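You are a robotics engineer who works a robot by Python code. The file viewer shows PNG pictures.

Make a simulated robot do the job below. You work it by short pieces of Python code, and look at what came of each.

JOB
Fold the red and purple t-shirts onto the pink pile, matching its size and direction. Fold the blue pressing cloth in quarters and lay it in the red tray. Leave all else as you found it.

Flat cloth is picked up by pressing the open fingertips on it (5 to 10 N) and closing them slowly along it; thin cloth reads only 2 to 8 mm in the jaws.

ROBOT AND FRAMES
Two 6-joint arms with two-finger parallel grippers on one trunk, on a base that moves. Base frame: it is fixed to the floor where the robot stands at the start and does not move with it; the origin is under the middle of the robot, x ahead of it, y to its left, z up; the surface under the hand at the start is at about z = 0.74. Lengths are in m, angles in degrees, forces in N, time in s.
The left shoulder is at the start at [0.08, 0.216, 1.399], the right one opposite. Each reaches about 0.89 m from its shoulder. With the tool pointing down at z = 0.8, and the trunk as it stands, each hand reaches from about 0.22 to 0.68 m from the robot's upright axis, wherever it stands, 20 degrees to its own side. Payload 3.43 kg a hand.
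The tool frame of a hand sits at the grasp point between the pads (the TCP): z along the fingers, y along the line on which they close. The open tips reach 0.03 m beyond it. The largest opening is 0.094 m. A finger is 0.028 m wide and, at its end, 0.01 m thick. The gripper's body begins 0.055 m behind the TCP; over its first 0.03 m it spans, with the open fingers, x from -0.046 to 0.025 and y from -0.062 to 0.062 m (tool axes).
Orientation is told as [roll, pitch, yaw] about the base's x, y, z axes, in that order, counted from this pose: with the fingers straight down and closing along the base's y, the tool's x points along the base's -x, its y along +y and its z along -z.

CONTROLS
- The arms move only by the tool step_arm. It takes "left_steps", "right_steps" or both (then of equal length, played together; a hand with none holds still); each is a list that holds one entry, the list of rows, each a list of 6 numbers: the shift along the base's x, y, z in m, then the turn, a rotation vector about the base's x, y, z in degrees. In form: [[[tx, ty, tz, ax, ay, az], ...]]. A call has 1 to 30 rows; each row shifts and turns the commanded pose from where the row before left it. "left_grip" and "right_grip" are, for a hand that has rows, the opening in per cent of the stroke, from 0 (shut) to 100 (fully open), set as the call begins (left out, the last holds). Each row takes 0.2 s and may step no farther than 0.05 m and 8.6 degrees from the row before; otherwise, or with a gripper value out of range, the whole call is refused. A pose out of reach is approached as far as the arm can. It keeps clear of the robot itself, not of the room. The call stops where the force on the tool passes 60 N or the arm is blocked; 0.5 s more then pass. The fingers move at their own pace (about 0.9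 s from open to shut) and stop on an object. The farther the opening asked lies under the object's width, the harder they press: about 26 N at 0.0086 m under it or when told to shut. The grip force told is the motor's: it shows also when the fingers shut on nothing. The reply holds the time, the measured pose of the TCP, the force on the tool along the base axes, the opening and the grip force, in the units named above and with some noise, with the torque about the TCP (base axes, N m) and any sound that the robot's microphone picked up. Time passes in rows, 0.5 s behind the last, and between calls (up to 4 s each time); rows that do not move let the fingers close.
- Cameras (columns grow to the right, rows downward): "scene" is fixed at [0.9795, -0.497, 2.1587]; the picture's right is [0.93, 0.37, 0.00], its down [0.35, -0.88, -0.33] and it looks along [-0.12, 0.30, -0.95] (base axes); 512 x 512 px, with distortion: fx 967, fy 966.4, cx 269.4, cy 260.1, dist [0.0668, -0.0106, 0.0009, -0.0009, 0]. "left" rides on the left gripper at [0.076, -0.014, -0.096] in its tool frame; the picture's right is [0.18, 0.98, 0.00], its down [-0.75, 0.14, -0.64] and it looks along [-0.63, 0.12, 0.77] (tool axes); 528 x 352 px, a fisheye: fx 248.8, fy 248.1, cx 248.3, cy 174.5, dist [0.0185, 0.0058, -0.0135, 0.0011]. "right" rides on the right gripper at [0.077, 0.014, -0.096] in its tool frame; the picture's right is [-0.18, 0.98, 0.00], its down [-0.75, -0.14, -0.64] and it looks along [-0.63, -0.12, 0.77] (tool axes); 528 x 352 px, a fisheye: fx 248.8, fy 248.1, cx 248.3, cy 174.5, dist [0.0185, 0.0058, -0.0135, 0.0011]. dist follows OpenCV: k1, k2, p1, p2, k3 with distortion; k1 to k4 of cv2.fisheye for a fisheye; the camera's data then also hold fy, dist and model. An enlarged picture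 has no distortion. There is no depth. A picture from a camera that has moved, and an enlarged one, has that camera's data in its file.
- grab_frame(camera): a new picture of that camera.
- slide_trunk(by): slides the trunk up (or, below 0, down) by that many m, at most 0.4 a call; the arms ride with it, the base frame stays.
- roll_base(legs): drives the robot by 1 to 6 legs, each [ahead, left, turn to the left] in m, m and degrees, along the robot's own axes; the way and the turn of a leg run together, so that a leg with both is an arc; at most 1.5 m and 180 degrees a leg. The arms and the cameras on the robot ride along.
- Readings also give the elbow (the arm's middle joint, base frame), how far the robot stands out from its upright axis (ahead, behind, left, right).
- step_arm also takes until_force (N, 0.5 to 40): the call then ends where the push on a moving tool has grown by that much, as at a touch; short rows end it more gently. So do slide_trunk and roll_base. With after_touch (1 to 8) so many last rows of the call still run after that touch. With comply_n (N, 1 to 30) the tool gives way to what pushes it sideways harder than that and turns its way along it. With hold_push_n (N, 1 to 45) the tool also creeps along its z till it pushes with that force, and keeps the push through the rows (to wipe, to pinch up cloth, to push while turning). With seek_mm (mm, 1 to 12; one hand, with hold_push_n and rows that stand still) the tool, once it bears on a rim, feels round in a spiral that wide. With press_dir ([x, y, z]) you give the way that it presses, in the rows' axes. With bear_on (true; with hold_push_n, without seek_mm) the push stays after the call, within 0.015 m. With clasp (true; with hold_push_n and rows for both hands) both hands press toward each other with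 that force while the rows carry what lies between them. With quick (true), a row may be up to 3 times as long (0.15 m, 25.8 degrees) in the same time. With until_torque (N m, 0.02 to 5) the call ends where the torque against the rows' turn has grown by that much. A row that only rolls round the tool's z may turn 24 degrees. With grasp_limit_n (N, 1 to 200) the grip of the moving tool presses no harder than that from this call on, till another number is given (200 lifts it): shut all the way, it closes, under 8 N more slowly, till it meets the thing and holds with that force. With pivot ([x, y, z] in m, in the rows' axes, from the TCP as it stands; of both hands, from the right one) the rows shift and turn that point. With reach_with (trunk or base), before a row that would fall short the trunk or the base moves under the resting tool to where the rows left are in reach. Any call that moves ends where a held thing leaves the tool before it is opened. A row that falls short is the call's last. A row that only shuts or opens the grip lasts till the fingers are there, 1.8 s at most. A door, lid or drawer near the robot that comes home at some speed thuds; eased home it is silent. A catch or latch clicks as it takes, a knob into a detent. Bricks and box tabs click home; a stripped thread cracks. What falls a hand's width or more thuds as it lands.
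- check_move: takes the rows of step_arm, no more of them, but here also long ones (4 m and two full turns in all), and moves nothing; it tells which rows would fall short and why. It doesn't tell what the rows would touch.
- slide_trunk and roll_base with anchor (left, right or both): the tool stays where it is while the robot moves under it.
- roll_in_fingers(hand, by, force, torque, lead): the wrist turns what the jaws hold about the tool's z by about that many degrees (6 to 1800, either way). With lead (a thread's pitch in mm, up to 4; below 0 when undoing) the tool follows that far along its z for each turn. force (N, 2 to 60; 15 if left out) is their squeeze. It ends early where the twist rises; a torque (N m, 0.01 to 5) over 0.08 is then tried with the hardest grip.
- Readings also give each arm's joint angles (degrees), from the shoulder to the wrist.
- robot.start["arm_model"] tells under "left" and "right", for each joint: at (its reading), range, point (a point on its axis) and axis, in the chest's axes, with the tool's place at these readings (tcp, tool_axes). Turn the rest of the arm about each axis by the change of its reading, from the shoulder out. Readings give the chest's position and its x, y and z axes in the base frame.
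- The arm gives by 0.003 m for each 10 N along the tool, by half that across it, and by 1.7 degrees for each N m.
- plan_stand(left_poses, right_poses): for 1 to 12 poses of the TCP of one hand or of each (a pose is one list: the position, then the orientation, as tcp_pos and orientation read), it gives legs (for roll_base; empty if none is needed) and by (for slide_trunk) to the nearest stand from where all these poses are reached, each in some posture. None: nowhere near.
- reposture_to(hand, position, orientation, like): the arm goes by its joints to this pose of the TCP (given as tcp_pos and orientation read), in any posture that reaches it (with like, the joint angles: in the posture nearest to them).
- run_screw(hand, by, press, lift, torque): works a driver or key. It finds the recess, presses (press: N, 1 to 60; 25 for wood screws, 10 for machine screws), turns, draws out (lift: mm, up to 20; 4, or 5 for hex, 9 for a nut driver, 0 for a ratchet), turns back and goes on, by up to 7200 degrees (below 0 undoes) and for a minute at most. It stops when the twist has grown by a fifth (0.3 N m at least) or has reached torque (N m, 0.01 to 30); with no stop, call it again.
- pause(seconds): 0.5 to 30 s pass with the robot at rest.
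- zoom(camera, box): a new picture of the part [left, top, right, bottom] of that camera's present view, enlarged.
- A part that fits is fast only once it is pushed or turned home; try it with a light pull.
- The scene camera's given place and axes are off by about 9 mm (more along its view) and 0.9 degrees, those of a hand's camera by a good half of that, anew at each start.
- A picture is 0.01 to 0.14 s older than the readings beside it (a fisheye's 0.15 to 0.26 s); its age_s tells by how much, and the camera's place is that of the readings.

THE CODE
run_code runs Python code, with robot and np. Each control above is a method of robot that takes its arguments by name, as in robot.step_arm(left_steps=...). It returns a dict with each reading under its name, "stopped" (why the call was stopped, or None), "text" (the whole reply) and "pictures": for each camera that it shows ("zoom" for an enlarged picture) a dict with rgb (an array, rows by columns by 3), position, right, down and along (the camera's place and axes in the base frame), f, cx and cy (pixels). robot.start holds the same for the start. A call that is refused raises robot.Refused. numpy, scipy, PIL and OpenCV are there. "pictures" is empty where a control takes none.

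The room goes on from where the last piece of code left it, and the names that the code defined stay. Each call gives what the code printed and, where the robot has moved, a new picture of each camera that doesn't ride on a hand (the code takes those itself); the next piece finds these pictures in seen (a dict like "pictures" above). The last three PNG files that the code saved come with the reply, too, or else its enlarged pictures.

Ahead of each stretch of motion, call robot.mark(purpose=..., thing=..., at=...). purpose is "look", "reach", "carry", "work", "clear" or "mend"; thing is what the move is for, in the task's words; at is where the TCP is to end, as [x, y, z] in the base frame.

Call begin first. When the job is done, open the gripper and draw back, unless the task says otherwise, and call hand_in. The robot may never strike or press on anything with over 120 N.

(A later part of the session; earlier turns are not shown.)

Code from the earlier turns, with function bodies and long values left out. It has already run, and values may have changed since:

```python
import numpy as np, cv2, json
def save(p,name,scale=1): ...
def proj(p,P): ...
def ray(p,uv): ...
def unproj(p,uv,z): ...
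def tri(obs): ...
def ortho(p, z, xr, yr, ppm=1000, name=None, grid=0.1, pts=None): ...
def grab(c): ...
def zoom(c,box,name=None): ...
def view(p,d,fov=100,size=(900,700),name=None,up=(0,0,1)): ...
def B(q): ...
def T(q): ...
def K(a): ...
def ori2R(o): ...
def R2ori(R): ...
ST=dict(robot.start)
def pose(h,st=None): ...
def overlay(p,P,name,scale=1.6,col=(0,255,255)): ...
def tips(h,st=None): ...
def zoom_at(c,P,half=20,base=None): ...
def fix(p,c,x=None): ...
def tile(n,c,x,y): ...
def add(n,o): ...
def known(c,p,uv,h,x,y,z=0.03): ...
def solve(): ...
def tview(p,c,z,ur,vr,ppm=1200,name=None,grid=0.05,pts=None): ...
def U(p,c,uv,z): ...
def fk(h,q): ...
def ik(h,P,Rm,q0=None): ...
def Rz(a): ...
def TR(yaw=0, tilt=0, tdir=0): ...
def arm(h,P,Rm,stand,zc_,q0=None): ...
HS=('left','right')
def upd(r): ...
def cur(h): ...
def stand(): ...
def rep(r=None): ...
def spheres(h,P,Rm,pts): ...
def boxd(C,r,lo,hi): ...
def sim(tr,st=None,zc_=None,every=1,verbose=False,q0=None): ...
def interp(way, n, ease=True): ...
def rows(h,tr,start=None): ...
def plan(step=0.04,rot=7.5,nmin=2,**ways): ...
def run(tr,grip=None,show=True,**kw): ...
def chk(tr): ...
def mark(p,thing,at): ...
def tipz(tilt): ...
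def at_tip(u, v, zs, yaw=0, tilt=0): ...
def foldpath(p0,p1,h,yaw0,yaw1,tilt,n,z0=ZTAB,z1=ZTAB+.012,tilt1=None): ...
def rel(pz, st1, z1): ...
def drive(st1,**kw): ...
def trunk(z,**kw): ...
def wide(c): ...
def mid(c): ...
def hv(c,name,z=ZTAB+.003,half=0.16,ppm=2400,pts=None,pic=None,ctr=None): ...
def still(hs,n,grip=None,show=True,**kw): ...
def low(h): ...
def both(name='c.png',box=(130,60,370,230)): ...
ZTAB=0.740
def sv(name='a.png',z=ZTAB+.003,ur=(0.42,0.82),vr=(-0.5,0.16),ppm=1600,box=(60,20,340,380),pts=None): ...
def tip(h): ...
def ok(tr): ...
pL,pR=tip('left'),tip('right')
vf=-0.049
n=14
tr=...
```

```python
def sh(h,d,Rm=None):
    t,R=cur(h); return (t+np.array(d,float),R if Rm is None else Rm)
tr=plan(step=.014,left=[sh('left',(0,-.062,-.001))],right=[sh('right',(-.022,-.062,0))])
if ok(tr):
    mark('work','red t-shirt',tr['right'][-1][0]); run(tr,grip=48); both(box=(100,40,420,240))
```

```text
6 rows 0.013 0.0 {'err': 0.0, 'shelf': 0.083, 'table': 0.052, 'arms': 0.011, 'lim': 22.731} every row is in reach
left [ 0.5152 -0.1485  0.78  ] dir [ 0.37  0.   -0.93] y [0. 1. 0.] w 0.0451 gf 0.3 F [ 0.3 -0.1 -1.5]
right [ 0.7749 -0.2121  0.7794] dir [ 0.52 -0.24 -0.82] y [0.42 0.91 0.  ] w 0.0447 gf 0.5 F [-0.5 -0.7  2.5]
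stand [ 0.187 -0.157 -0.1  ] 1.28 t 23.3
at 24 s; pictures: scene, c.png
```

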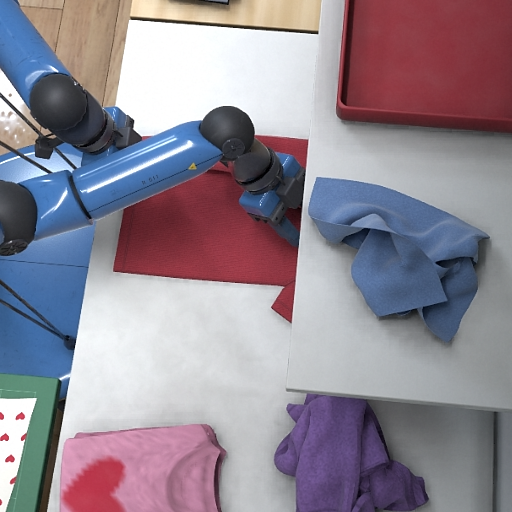

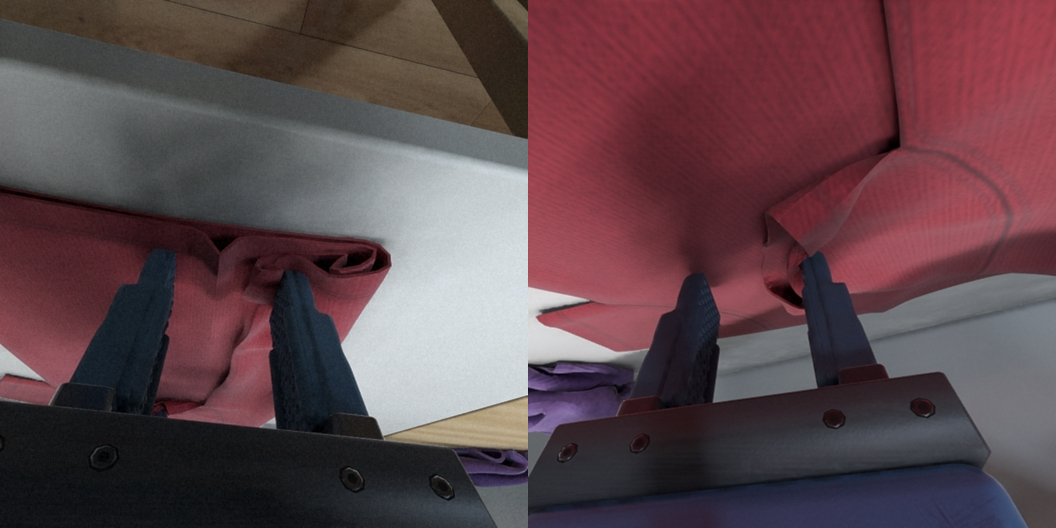

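```python
tr=plan(step=.035,left=[sh('left',(0,0,.03)),at_tip(.56,-.10,ZTAB+.13,0,20)],right=[sh('right',(-.005,0,.03)),at_tip(.70,-.34,ZTAB+.11,-10,25)])
if ok(tr):
    mark('clear','red t-shirt',tr['right'][-1][0]); run(tr)
    p=sv(); pl=wide('left'); pr=wide('right')
    tview(grab('left'),'left',ZTAB+.005,(0.45,1.0),(-0.45,0.05),1800,'b.png')
    both(box=(60,0,460,260))
```

```text
8 rows 0.034 3.2 {'err': 0.0, 'shelf': 0.067, 'table': 0.07, 'arms': 0.0, 'lim': 1.392} every row is in reach
left [ 0.5635 -0.0997  0.9033] dir [ 0.34  0.   -0.94] y [0. 1. 0.] w 0.0451 gf 0.0 F [ 0.8 -1.3 -1.2]
right [ 0.699  -0.3395  0.8831] dir [ 0.42 -0.07 -0.91] y [0.18 0.98 0.  ] w 0.0447 gf 0.2 F [ 0.2 -0.9  0.5]
stand [ 0.187 -0.157 -0.1  ] 1.28 t 25.6
at 26 s; pictures: scene, a.png, b.png, c.png
```

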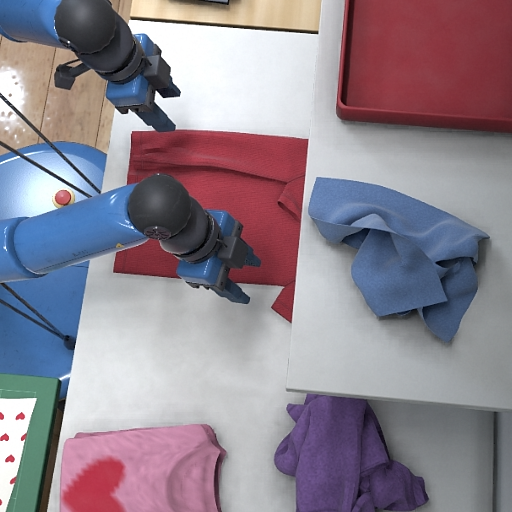

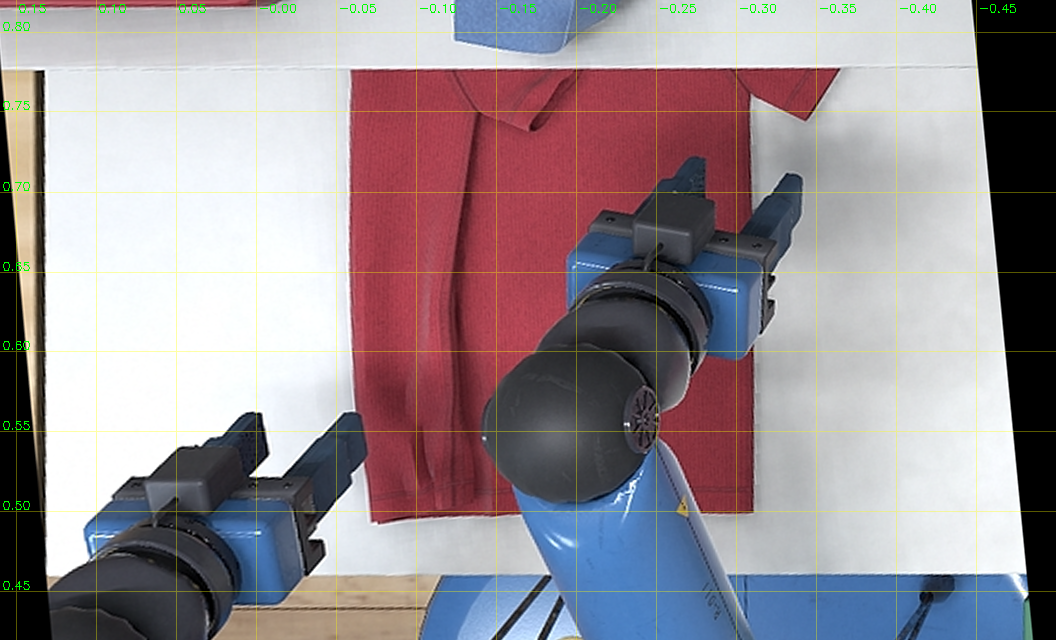

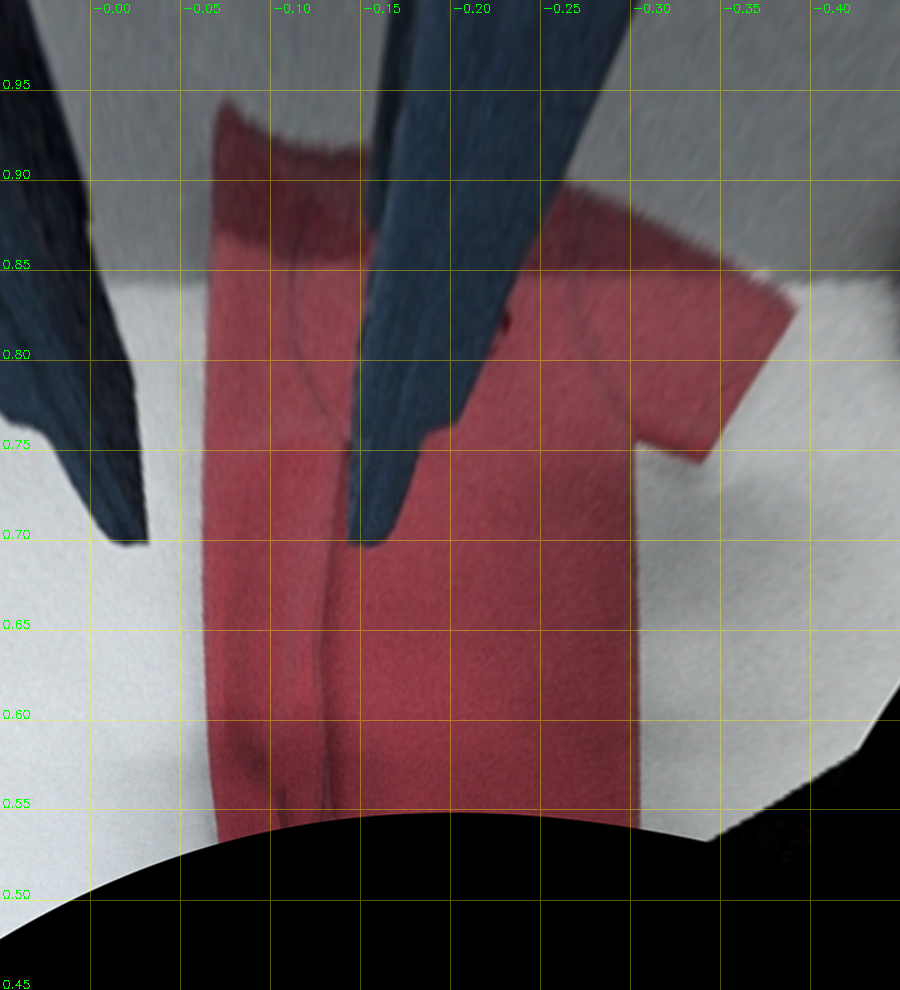

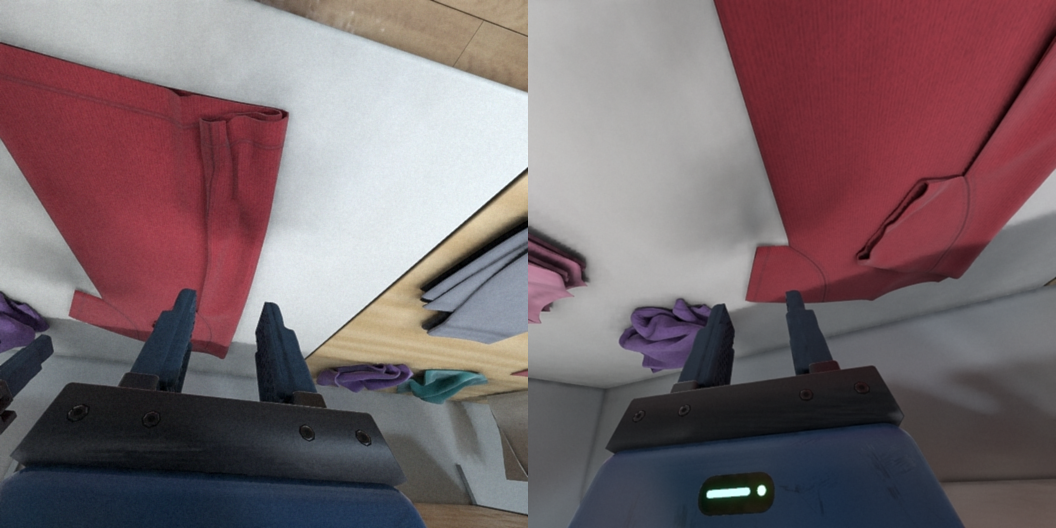

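```python
pr=zoom('right',[130,0,400,220]); tview(pr,'right',ZTAB+.003,(0.66,0.98),(-0.46,-0.02),2400,'a.png')
p=zoom('scene',[90,110,230,300]); tview(p,'scene',ZTAB+.003,(0.45,0.65),(-0.35,-0.02),3000,'b.png')
save(zoom('left',[170,0,290,120]),'c.png',1.5)
```

```text
at 26 s; pictures: a.png, b.png, c.png
```

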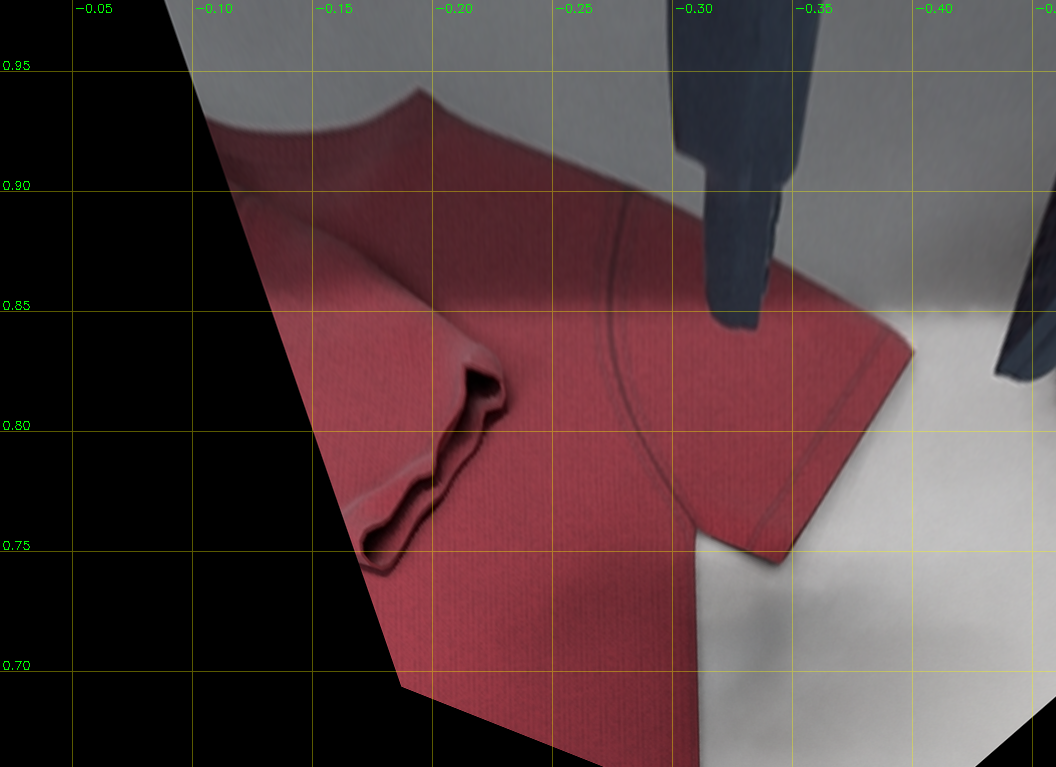

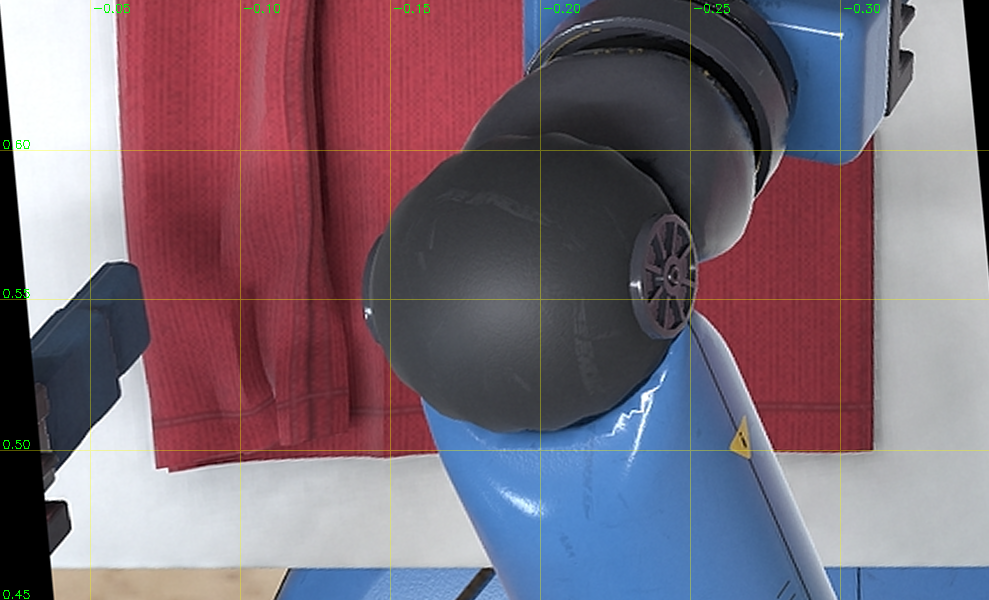

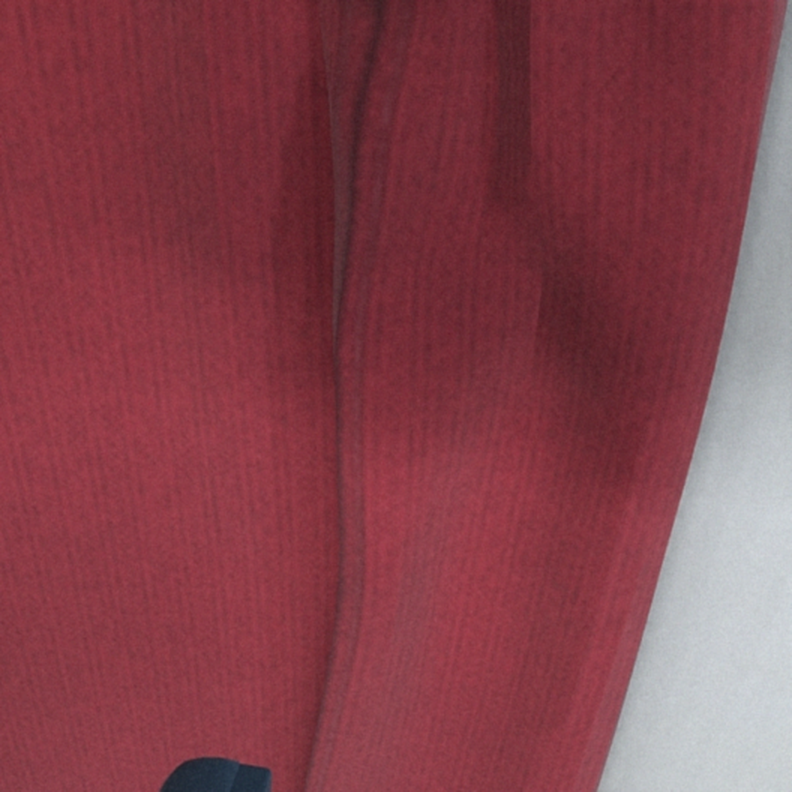

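```python
gL=at_tip(.791,-.360,ZTAB+.007,-31,25); gR=at_tip(.508,-.2985,ZTAB+.007,0,15)
tr=plan(step=.04,left=[at_tip(.66,-.15,ZTAB+.10,-10,22),at_tip(.775,-.32,ZTAB+.045,-28,25),gL],right=[at_tip(.58,-.345,ZTAB+.085,-4,18),at_tip(.515,-.315,ZTAB+.04,0,15),gR])
sim(tr,every=2,verbose=True)
if ok(tr):
    mark('reach','red t-shirt',gL[0]); run(tr,grip=34); both()
```

```text
0 l q[ -34   -2  132  -12 -112   26] e0.000 sh0.177 tb0.195 r q[  -8    3  121   -7 -101   15] e0.000 sh0.089 tb0.156 arms 0.110
2 l q[ -32    3  122   -9 -106   21] e0.000 sh0.137 tb0.179 r q[  -7   -1  126   -6 -103   13] e0.000 sh0.118 tb0.151 arms 0.069
4 l q[-32  10 110  -7 -99  17] e0.000 sh0.103 tb0.165 r q[  -7   -7  130   -4 -104   11] e0.000 sh0.155 tb0.147 arms 0.049
6 l q[-34  18  95  -6 -91  15] e0.000 sh0.083 tb0.147 r q[  -8  -13  134   -3 -103   10] e0.000 sh0.194 tb0.147 arms 0.063
8 l q[-37  27  78  -5 -81  12] e0.000 sh0.052 tb0.127 r q[-13 -20 135  -4 -99  13] e0.000 sh0.236 tb0.137 arms 0.068
10 l q[-38  35  60  -4 -70  10] e0.000 sh0.040 tb0.102 r q[-18 -22 132  -4 -95  17] e0.000 sh0.261 tb0.112 arms 0.059
12 l q[-40  43  40  -4 -58  10] e0.000 sh0.051 tb0.072 r q[-21 -23 128  -5 -91  20] e0.000 sh0.275 tb0.087 arms 0.048
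13 rows 0.038 3.2 {'err': 0.0, 'shelf': 0.04, 'table': 0.072, 'arms': 0.048, 'lim': 3.024} every row is in reach
left [ 0.7902 -0.3599  0.7799] dir [ 0.36 -0.22 -0.91] y [ 0.51  0.86 -0.  ] w 0.0321 gf 0.1 F [-1.6 -0.4 -1.1]
right [ 0.5139 -0.2984  0.7789] dir [ 0.26 -0.01 -0.97] y [ 0.    1.   -0.01] w 0.0317 gf 0.1 F [ 0.4 -0.8  1.5]
stand [ 0.187 -0.157 -0.1  ] 1.28 t 28.7
at 29 s; pictures: scene, c.png
```

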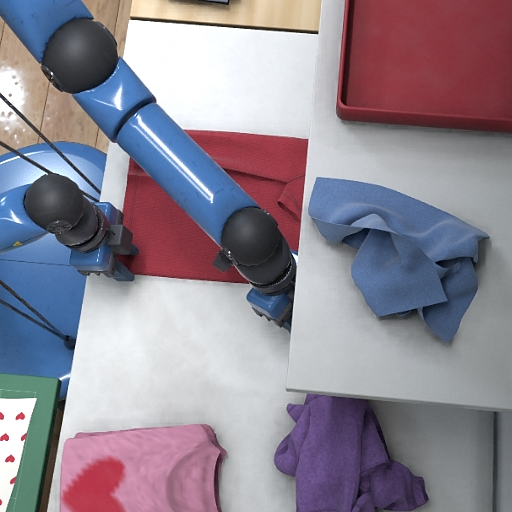

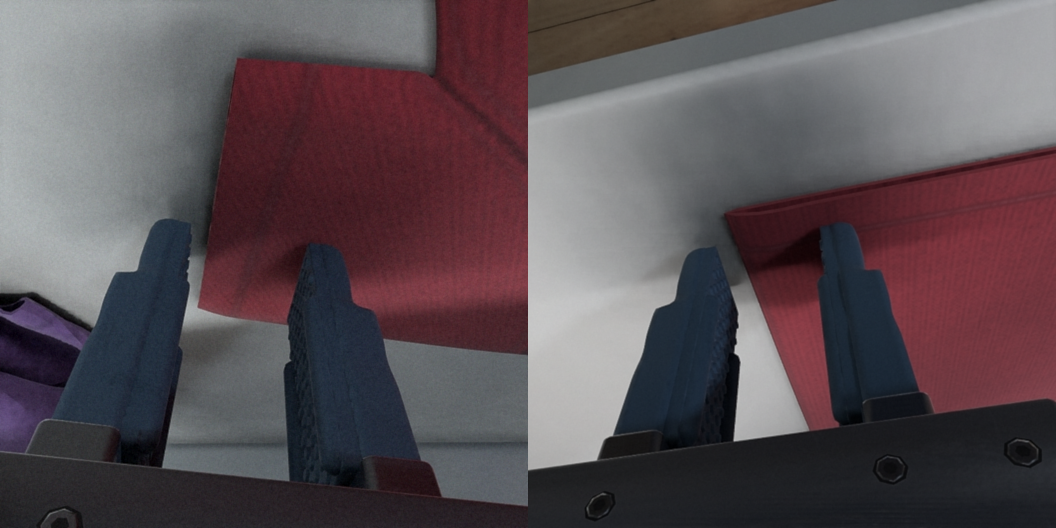

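```python
def pinch(hs,n=5,f=7):
    still(hs,n,hold_push_n=f,press_dir=[0,0,-1],show=False); print('low',[round(low(h),4) for h in hs],[ST[h+'_ft_force'][2] for h in hs])
    return still(hs,4,grip=0,hold_push_n=f,press_dir=[0,0,-1])
pinch(HS,6); both(); p=sv()
```

```text
low [np.float64(0.7418), np.float64(0.7423)] [7.4, 5.1]
left [ 0.791  -0.3596  0.7747] dir [ 0.38 -0.22 -0.9 ] y [0.51 0.86 0.  ] w 0.0027 gf 26.4 F [-0.2  2.7  7. ]
right [ 0.5132 -0.298   0.7748] dir [ 0.27  0.   -0.96] y [-0.01  1.   -0.  ] w 0.0036 gf 26.4 F [0.  1.5 5.6]
stand [ 0.185 -0.156 -0.1  ] 1.28 t 31.7
at 32 s; pictures: scene, c.png, a.png
```

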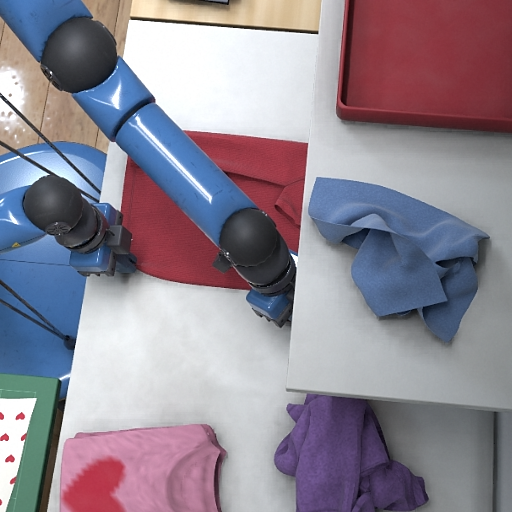

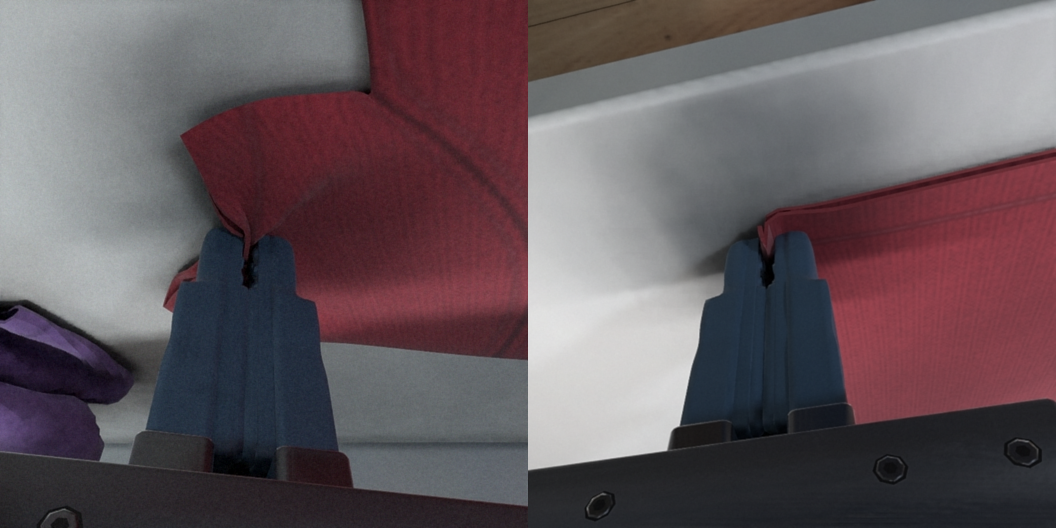

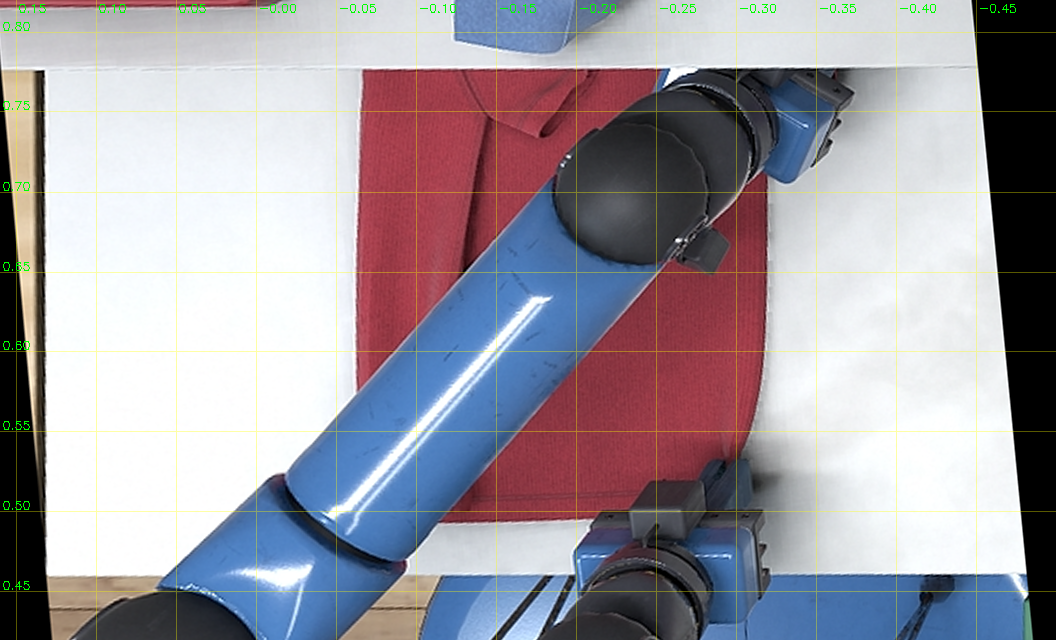

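```python
pL,pR=tip('left'),tip('right'); print(pL,pR)
vf=-0.246; n=14
tr={'right':foldpath(pR[:2],(pR[0]-.002,2*vf-pR[1]-0.001),.038,0,0,15,n,z0=pR[2],z1=ZTAB+.014,tilt1=22),
    'left':foldpath(pL[:2],(pL[0],2*vf-pL[1]-.002),.078,-31,25,25,n,z0=pL[2],z1=ZTAB+.02,tilt1=35)}
if ok(tr):
    mark('work','red t-shirt',tr['left'][-1][0]); run(tr); both(box=(60,20,460,260))
```

```text
[ 0.79182377 -0.35992779  0.74181498] [ 0.50818531 -0.29810848  0.74229217]
14 rows 0.025 6.3 {'err': 0.0, 'shelf': 0.028, 'table': 0.065, 'arms': 0.022, 'lim': 14.707} every row is in reach
left [ 0.7852 -0.1366  0.7874] dir [ 0.52  0.23 -0.82] y [-0.42  0.91 -0.01] w 0.0021 gf 25.9 F [ 0.6  1.7 -1.4]
right [ 0.5077 -0.1953  0.7838] dir [ 0.36 -0.   -0.93] y [ 0.  1. -0.] w 0.0034 gf 26.4 F [ 0.8  1.2 -0.1]
stand [ 0.187 -0.156 -0.1  ] 1.28 t 34.9
at 35 s; pictures: scene, c.png
```

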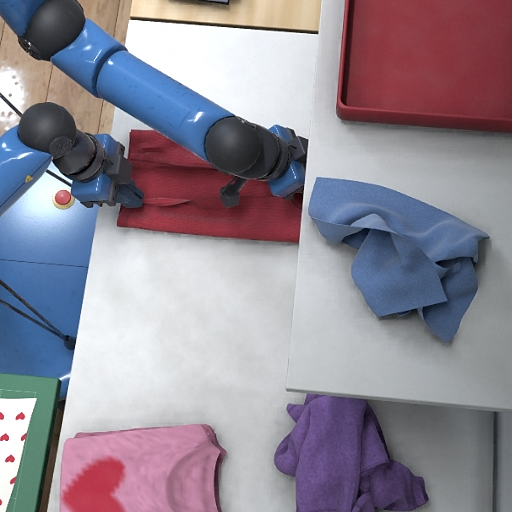

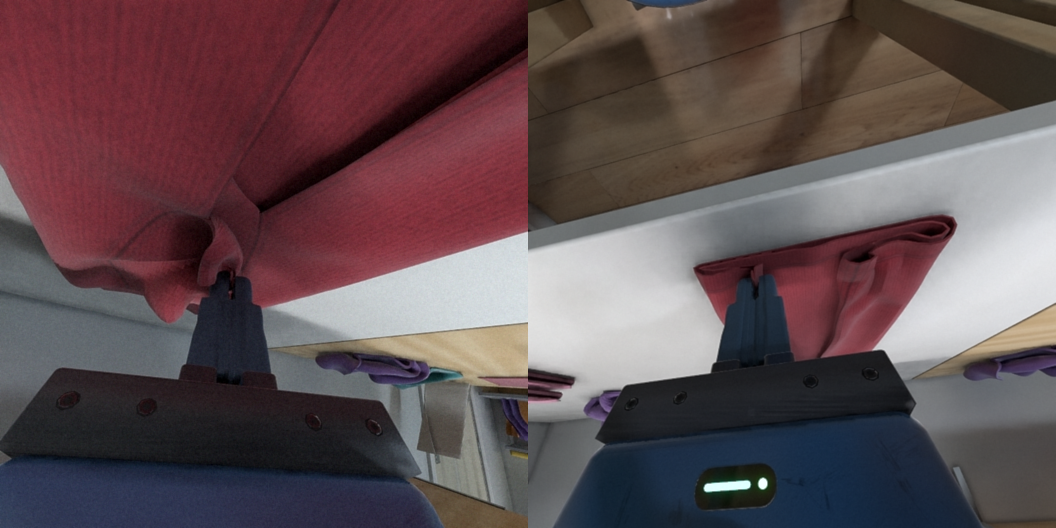

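```python
mark('clear','red t-shirt',cur('left')[0]+np.array([-.1,.1,.08]))
still(HS,2,grip=30,show=False)
tr=plan(step=.02,left=[sh('left',(-.018,.05,.001)),sh('left',(-.03,.075,.02)),at_tip(.68,-.03,ZTAB+.10,10,25)],right=[sh('right',(0,.022,.003)),sh('right',(0,.03,.02)),at_tip(.50,-.22,ZTAB+.08,0,20)])
if ok(tr):
    run(tr,grip=40); both(box=(60,0,460,260)); p=sv()
    tview(grab('left'),'left',ZTAB+.008,(0.6,1.0),(-0.35,0.05),2200,'b.png')
```

```text
13 rows 0.019 3.0 {'err': 0.0, 'shelf': 0.086, 'table': 0.061, 'arms': 0.009, 'lim': 10.995} every row is in reach
left [ 0.6795 -0.0304  0.873 ] dir [ 0.42  0.07 -0.91] y [-0.17  0.99  0.  ] w 0.0372 gf 0.0 F [ 1.5 -1.6 -0.1]
right [ 0.5015 -0.2206  0.8537] dir [ 0.34 -0.   -0.94] y [0. 1. 0.] w 0.0374 gf 0.1 F [ 1.7 -0.3  0.2]
stand [ 0.186 -0.157 -0.1  ] 1.28 t 39.0
at 39 s; pictures: scene, c.png, a.png, b.png
```

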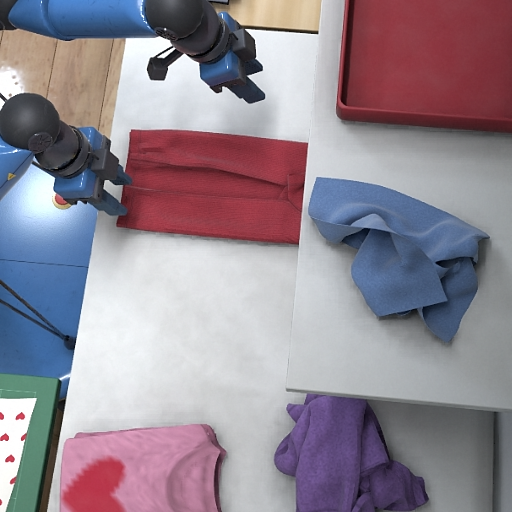

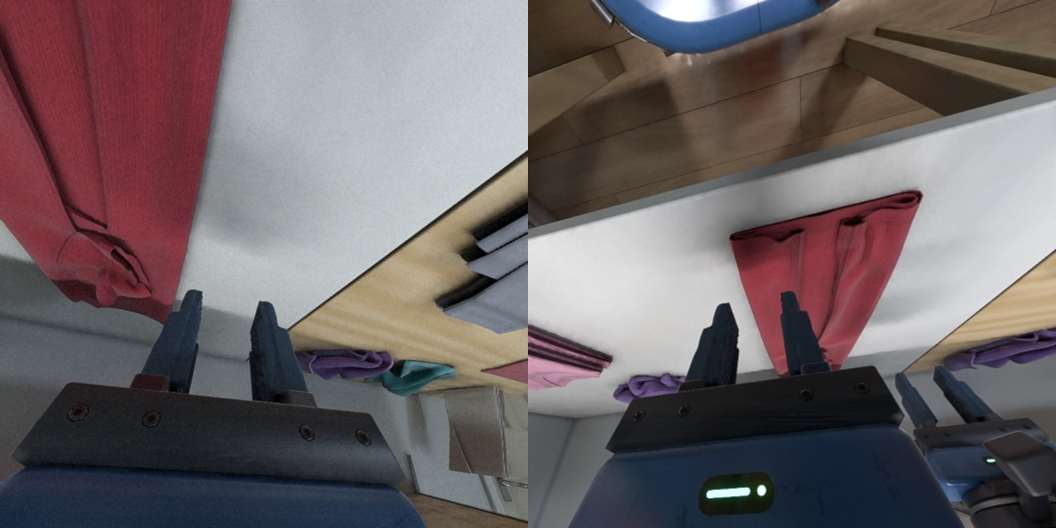

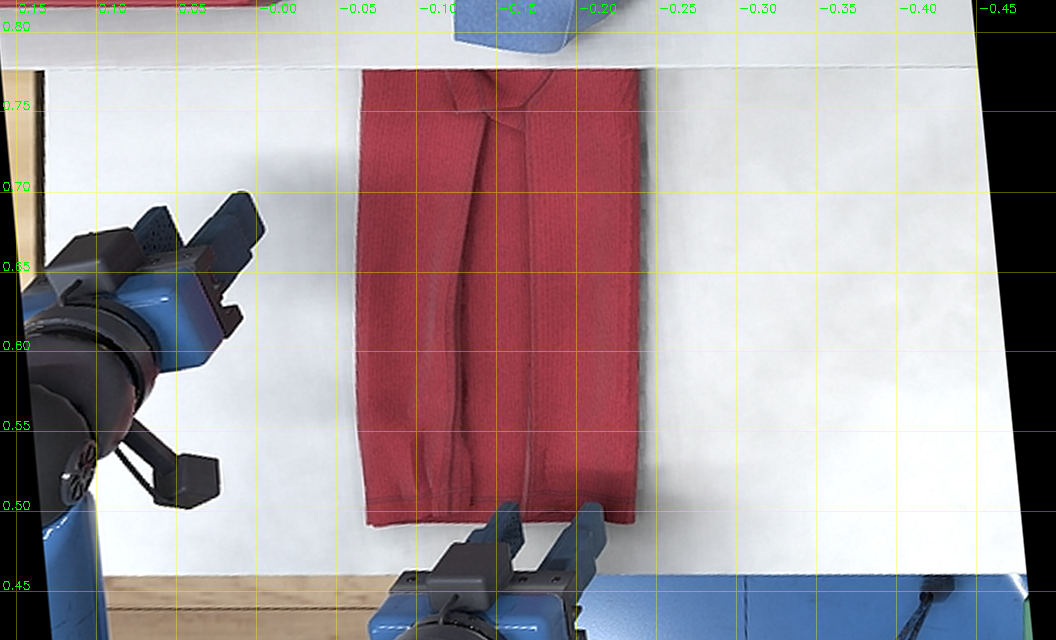

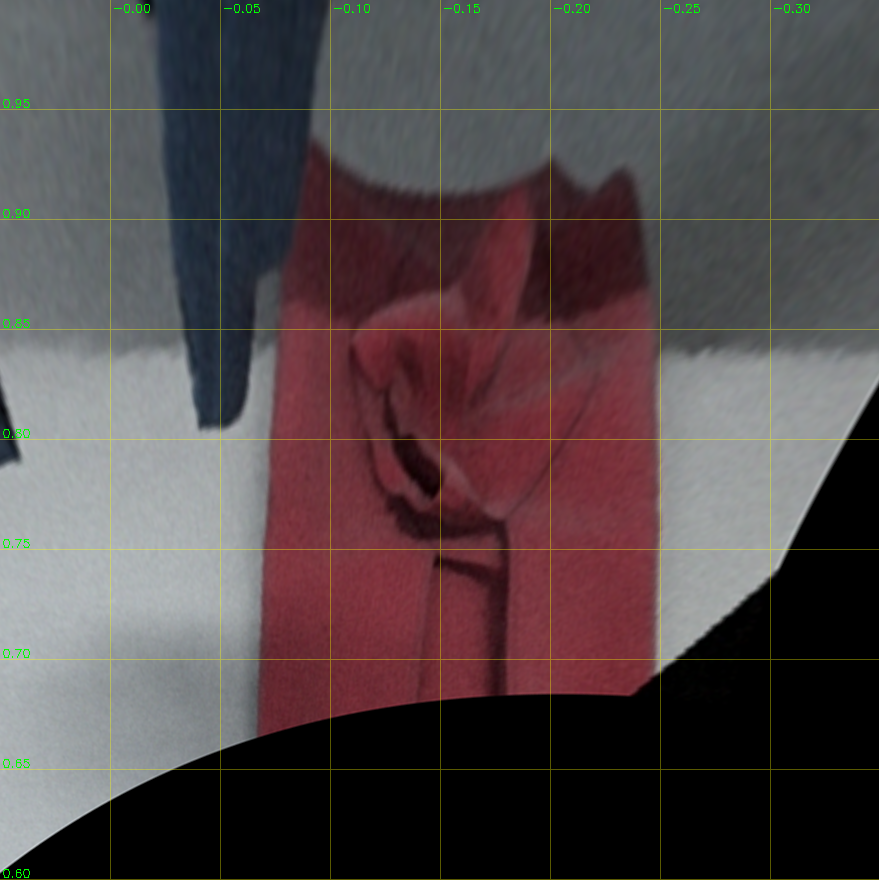

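```python
za=zoom('left',[60,80,220,220]); save(za,'a.png',1.8)
zb_=zoom('right',[200,20,420,200]); save(zb_,'b.png',1.8)
```

```text
at 39 s; pictures: a.png, b.png
```

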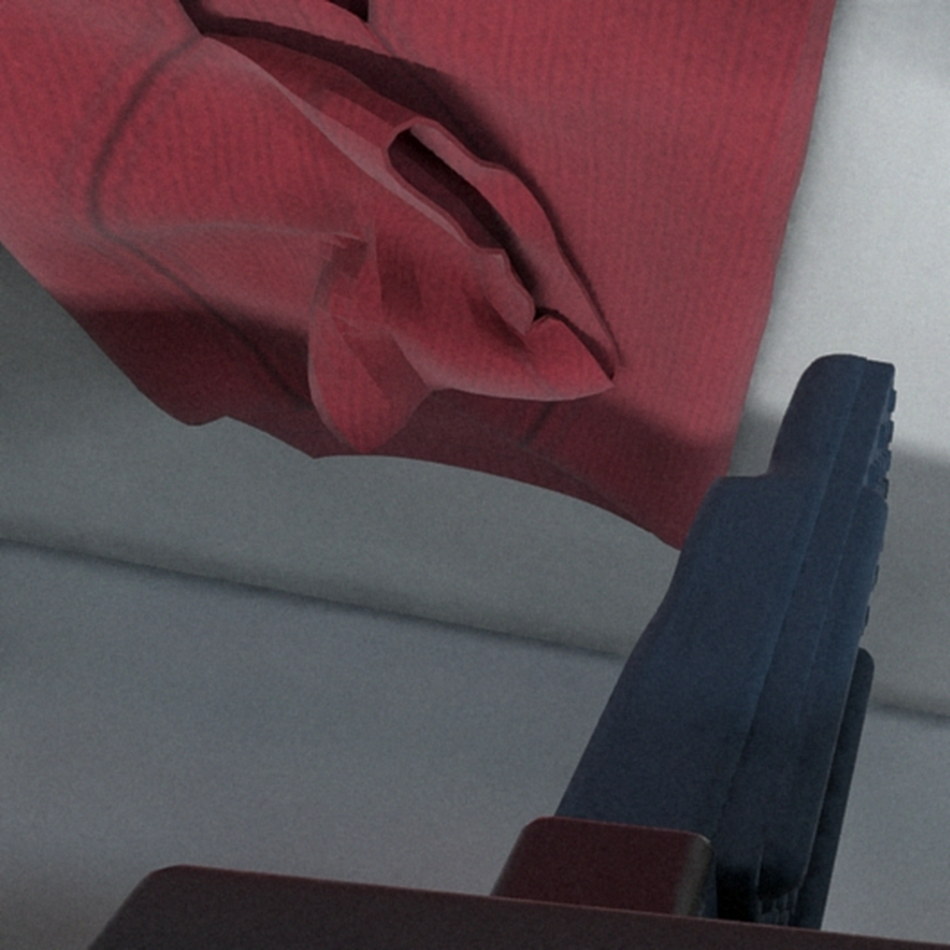

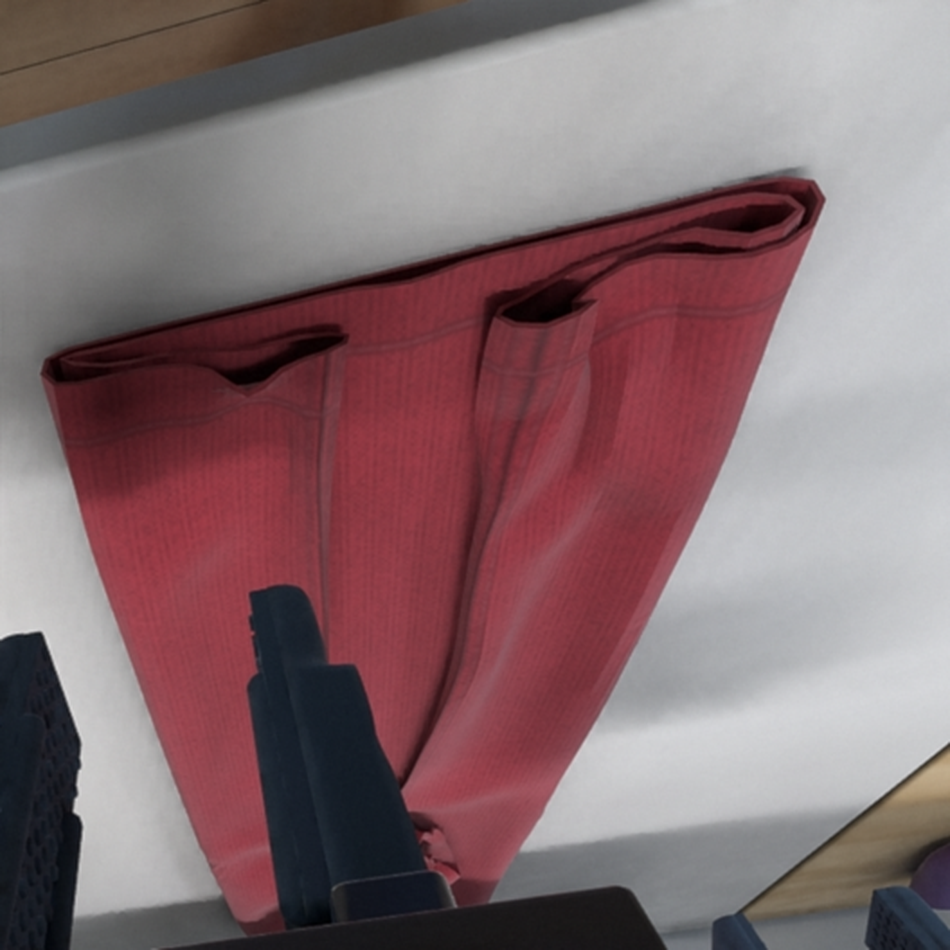

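```python
def vert(u,v,zs,yaw): return (np.array([u,v,zs+.03]),TR(yaw))
for y0,y1 in[(-145,35),(35,215),(145,-35),(-35,-215)]:
    tr={'left':[vert(.69+.05*s,-.15,ZTAB+.004,y0+(y1-y0)*s) for s in np.linspace(0,1,9)]}
    q0={h:np.array(ST[h+'_joint angles']) for h in HS}; q0['left'][6]=np.clip(25-y0,-170,170)
    print(y0,y1,sim(tr,every=4,verbose=True,q0=q0))
save(wide('left'),'a.png',1.8)
```

```text
0 l q[ -6  11  79  29 -81 172] e0.211 sh0.061 tb0.086 r q[ -43  -17  136  -14 -104   37] e0.000 sh0.264 tb0.134 arms 0.110
4 l q[-31  23  76 164  99 154] e0.055 sh0.042 tb0.086 r q[ -43  -17  136  -14 -104   37] e0.000 sh0.264 tb0.134 arms 0.015
8 l q[-21  26  78 164 107 172] e0.233 sh0.026 tb0.086 r q[ -43  -17  136  -14 -104   37] e0.000 sh0.264 tb0.134 arms 0.071
-145 35 {'err': 0.233, 'shelf': 0.026, 'table': 0.086, 'arms': 0.015, 'lim': 0.0}
0 l q[ -26   19   83    0 -102   61] e0.000 sh0.061 tb0.086 r q[ -43  -17  136  -14 -104   37] e0.000 sh0.264 tb0.134 arms 0.043
4 l q[ -25   23   77    0 -100  150] e0.000 sh0.042 tb0.086 r q[ -43  -17  136  -14 -104   37] e0.000 sh0.264 tb0.134 arms 0.047
8 l q[ -8  53   2  38 -62 172] e0.179 sh0.026 tb0.086 r q[ -43  -17  136  -14 -104   37] e0.000 sh0.264 tb0.134 arms 0.157
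35 215 {'err': 0.179, 'shelf': 0.026, 'table': 0.086, 'arms': 0.043, 'lim': 0.0}
0 l q[ -30   19   83   -3 -101 -172] e0.053 sh0.061 tb0.086 r q[ -43  -17  136  -14 -104   37] e0.000 sh0.264 tb0.134 arms 0.023
4 l q[ -18   23   76 -164   99 -104] e0.055 sh0.042 tb0.086 r q[ -43  -17  136  -14 -104   37] e0.000 sh0.264 tb0.134 arms 0.079
8 l q[ -20   26   73 -164  100 -172] e0.094 sh0.026 tb0.086 r q[ -43  -17  136  -14 -104   37] e0.000 sh0.264 tb0.134 arms 0.072
145 -35 {'err': 0.094, 'shelf': 0.026, 'table': 0.086, 'arms': 0.023, 'lim': 0.0}
0 l q[ -26   19   83    0 -102   -9] e0.000 sh0.061 tb0.086 r q[ -43  -17  136  -14 -104   37] e0.000 sh0.264 tb0.134 arms 0.043
4 l q[ -25   23   77    0 -100 -100] e0.000 sh0.042 tb0.086 r q[ -43  -17  136  -14 -104   37] e0.000 sh0.264 tb0.134 arms 0.047
8 l q[ -28   27   70   -4  -97 -172] e0.061 sh0.026 tb0.086 r q[ -43  -17  136  -14 -104   37] e0.000 sh0.264 tb0.134 arms 0.035
-35 -215 {'err': 0.061, 'shelf': 0.026, 'table': 0.086, 'arms': 0.035, 'lim': 0.0}
at 39 s; pictures: a.png
```

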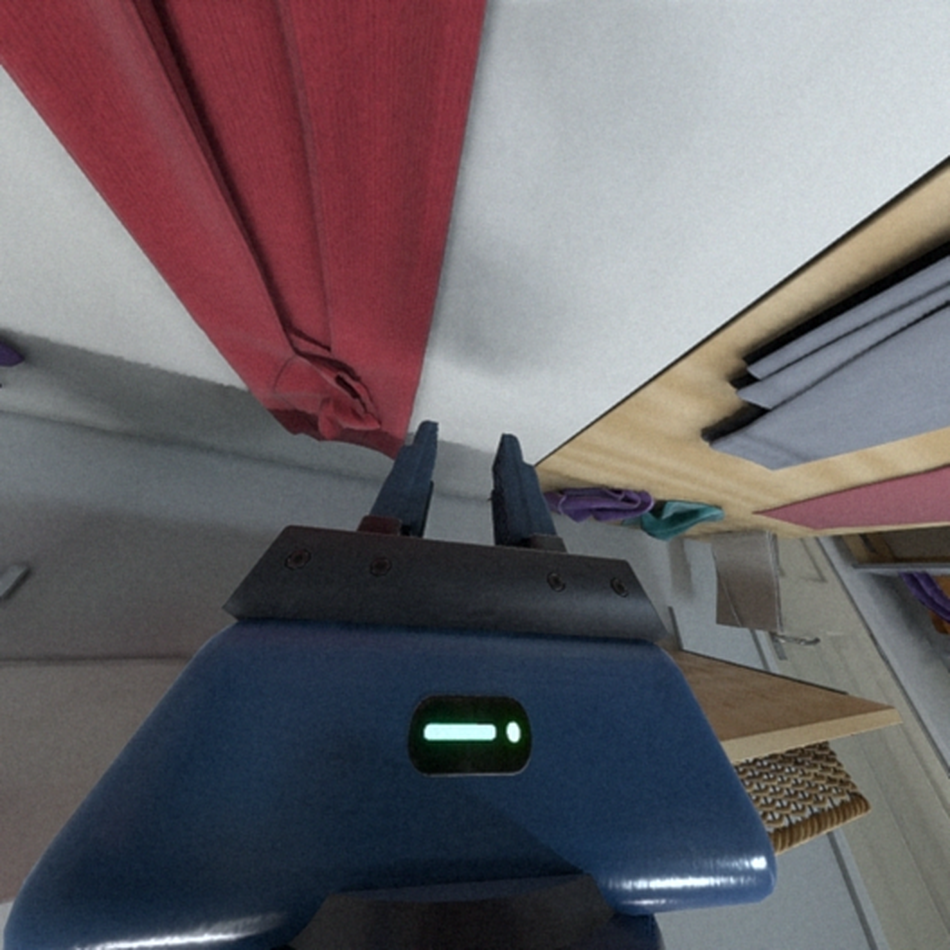

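```python
print('bracket',[T(fix(L_:=wide('left'),'left')['position']+ray(fix(L_,'left'),K(uv))*s).round(3) for uv in[(22,568),(2,597)] for s in (.5,.6)])
tr=plan(step=.03,rot=8.2,left=[vert(.675,-.11,ZTAB+.07,-75),vert(.688,-.148,ZTAB+.04,-135),vert(.69,-.15,ZTAB+.014,-145)])
if ok(tr):
    mark('reach','red t-shirt',tr['left'][-1][0]); run(tr,grip=100)
    still(['left'],6,hold_push_n=5,press_dir=[0,0,-1]); print(low('left'))
    z=cur('left')[0][2]-.03
    tr={'left':[vert(.69+.05*s,-.15,z,-145+180*s) for s in np.arange(1,8)/28]}
    mark('work','red t-shirt',(.74,-.15,z+.03))
    run(tr,hold_push_n=5,press_dir=[0,0,-1]); p=sv(); both(box=(60,0,460,260))
```

```text
bracket [array([ 0.944, -0.396,  0.944]), array([ 1.018, -0.464,  0.948]), array([ 0.945, -0.393,  0.969]), array([ 1.018, -0.46 ,  0.978])]
25 rows 0.012 7.9 {'err': 0.0, 'shelf': 0.045, 'table': 0.096, 'arms': 0.043, 'lim': 0.18} every row is in reach
left [ 0.6897 -0.1499  0.7834] dir [-0.  0. -1.] y [ 0.58 -0.82 -0.  ] w 0.0937 gf 0.1 F [ 0.5 -0.2 -1.1]
right [ 0.5019 -0.2205  0.8536] dir [ 0.34 -0.   -0.94] y [ 0.  1. -0.] w 0.0374 gf 0.2 F [ 1.8 -0.2  0.3]
stand [ 0.187 -0.157 -0.1  ] 1.28 t 44.4
left [ 0.6899 -0.1498  0.7743] dir [ 0.  0. -1.] y [ 0.58 -0.82 -0.  ] w 0.0935 gf 0.0 F [-1.6  0.   6.5]
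right [ 0.5012 -0.2203  0.8539] dir [ 0.34 -0.   -0.94] y [ 0.  1. -0.] w 0.0374 gf 0.0 F [ 1.8 -0.2  0.3]
stand [ 0.186 -0.156 -0.1  ] 1.281 t 46.0
0.7441949354753626
left [ 0.7025 -0.1507  0.7746] dir [ 0.  0. -1.] y [ 0.98 -0.18  0.  ] w 0.0935 gf 0.0 F [-0.8  0.   5.6]
right [ 0.5019 -0.2203  0.8537] dir [ 0.34 -0.   -0.94] y [ 0.  1. -0.] w 0.0374 gf 0.0 F [ 1.8 -0.4  0.6]
stand [ 0.186 -0.157 -0.1  ] 1.28 t 47.9
at 48 s; pictures: scene, a.png, c.png
```

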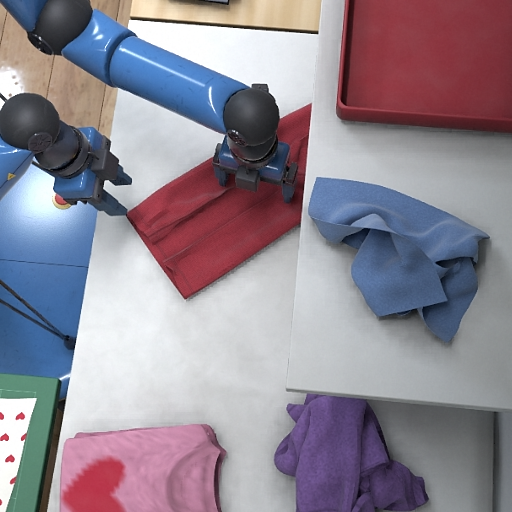

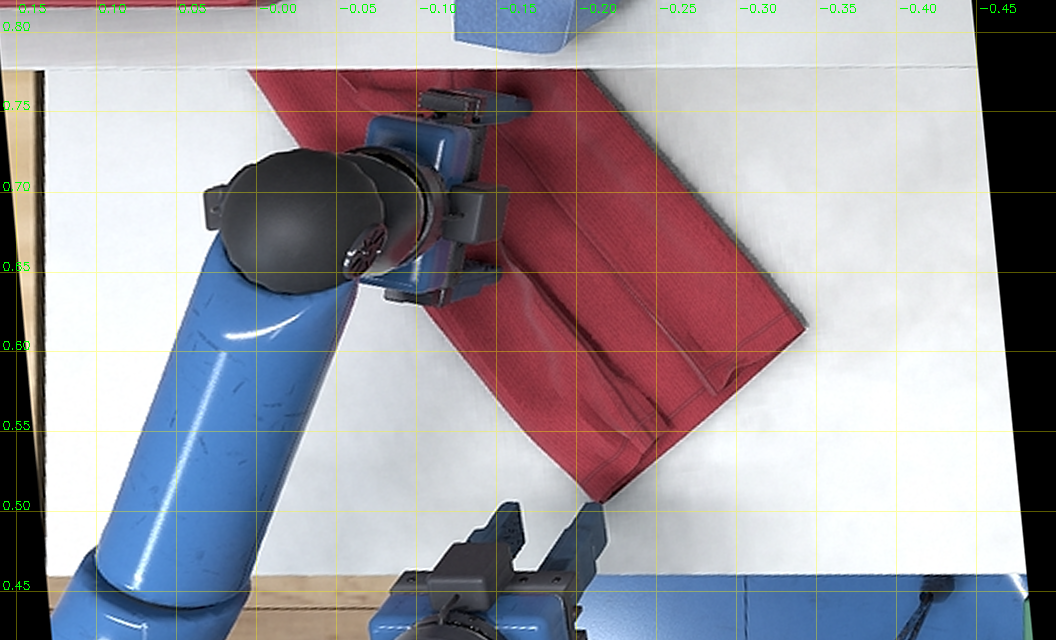

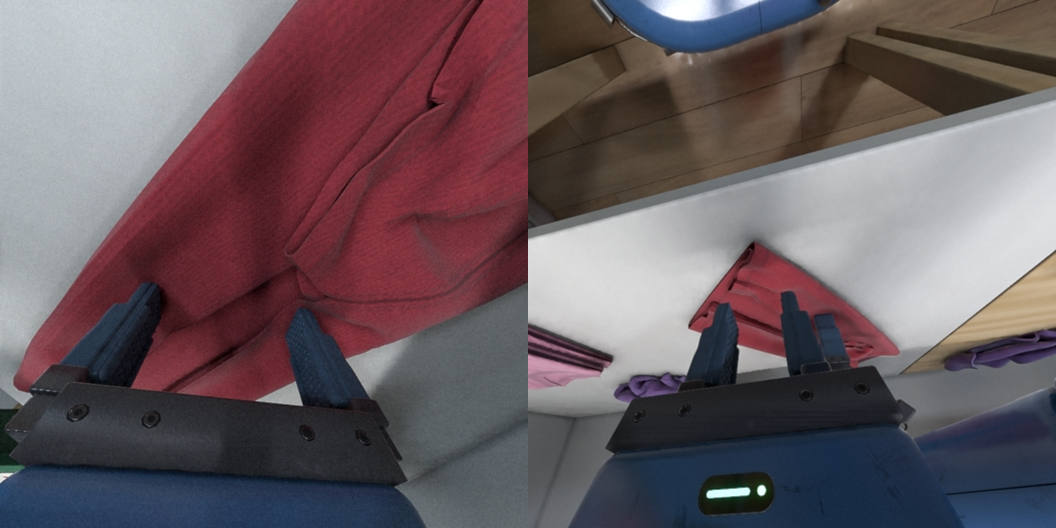

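```python
z=cur('left')[0][2]-.03
tr={'left':[vert(.7025+.04*s,-.15-.005*s,z,-100+141*s) for s in np.arange(1,23)/22]}
if ok(tr):
    run(tr,hold_push_n=5,press_dir=[0,0,-1]); p=sv(); both(box=(60,0,460,260))
```

```text
22 rows 0.002 6.9 {'err': 0.0, 'shelf': 0.024, 'table': 0.087, 'arms': 0.044, 'lim': 10.893} every row is in reach
left [ 0.7427 -0.1545  0.7743] dir [ 0.01  0.   -1.  ] y [-0.66  0.75 -0.  ] w 0.0935 gf 0.0 F [-1.5 -0.7  5.8]
right [ 0.5017 -0.2202  0.8538] dir [ 0.34 -0.   -0.94] y [ 0.  1. -0.] w 0.0374 gf 0.2 F [ 1.7 -0.5  0.7]
stand [ 0.186 -0.156 -0.1  ] 1.28 t 52.8
at 53 s; pictures: scene, a.png, c.png
```

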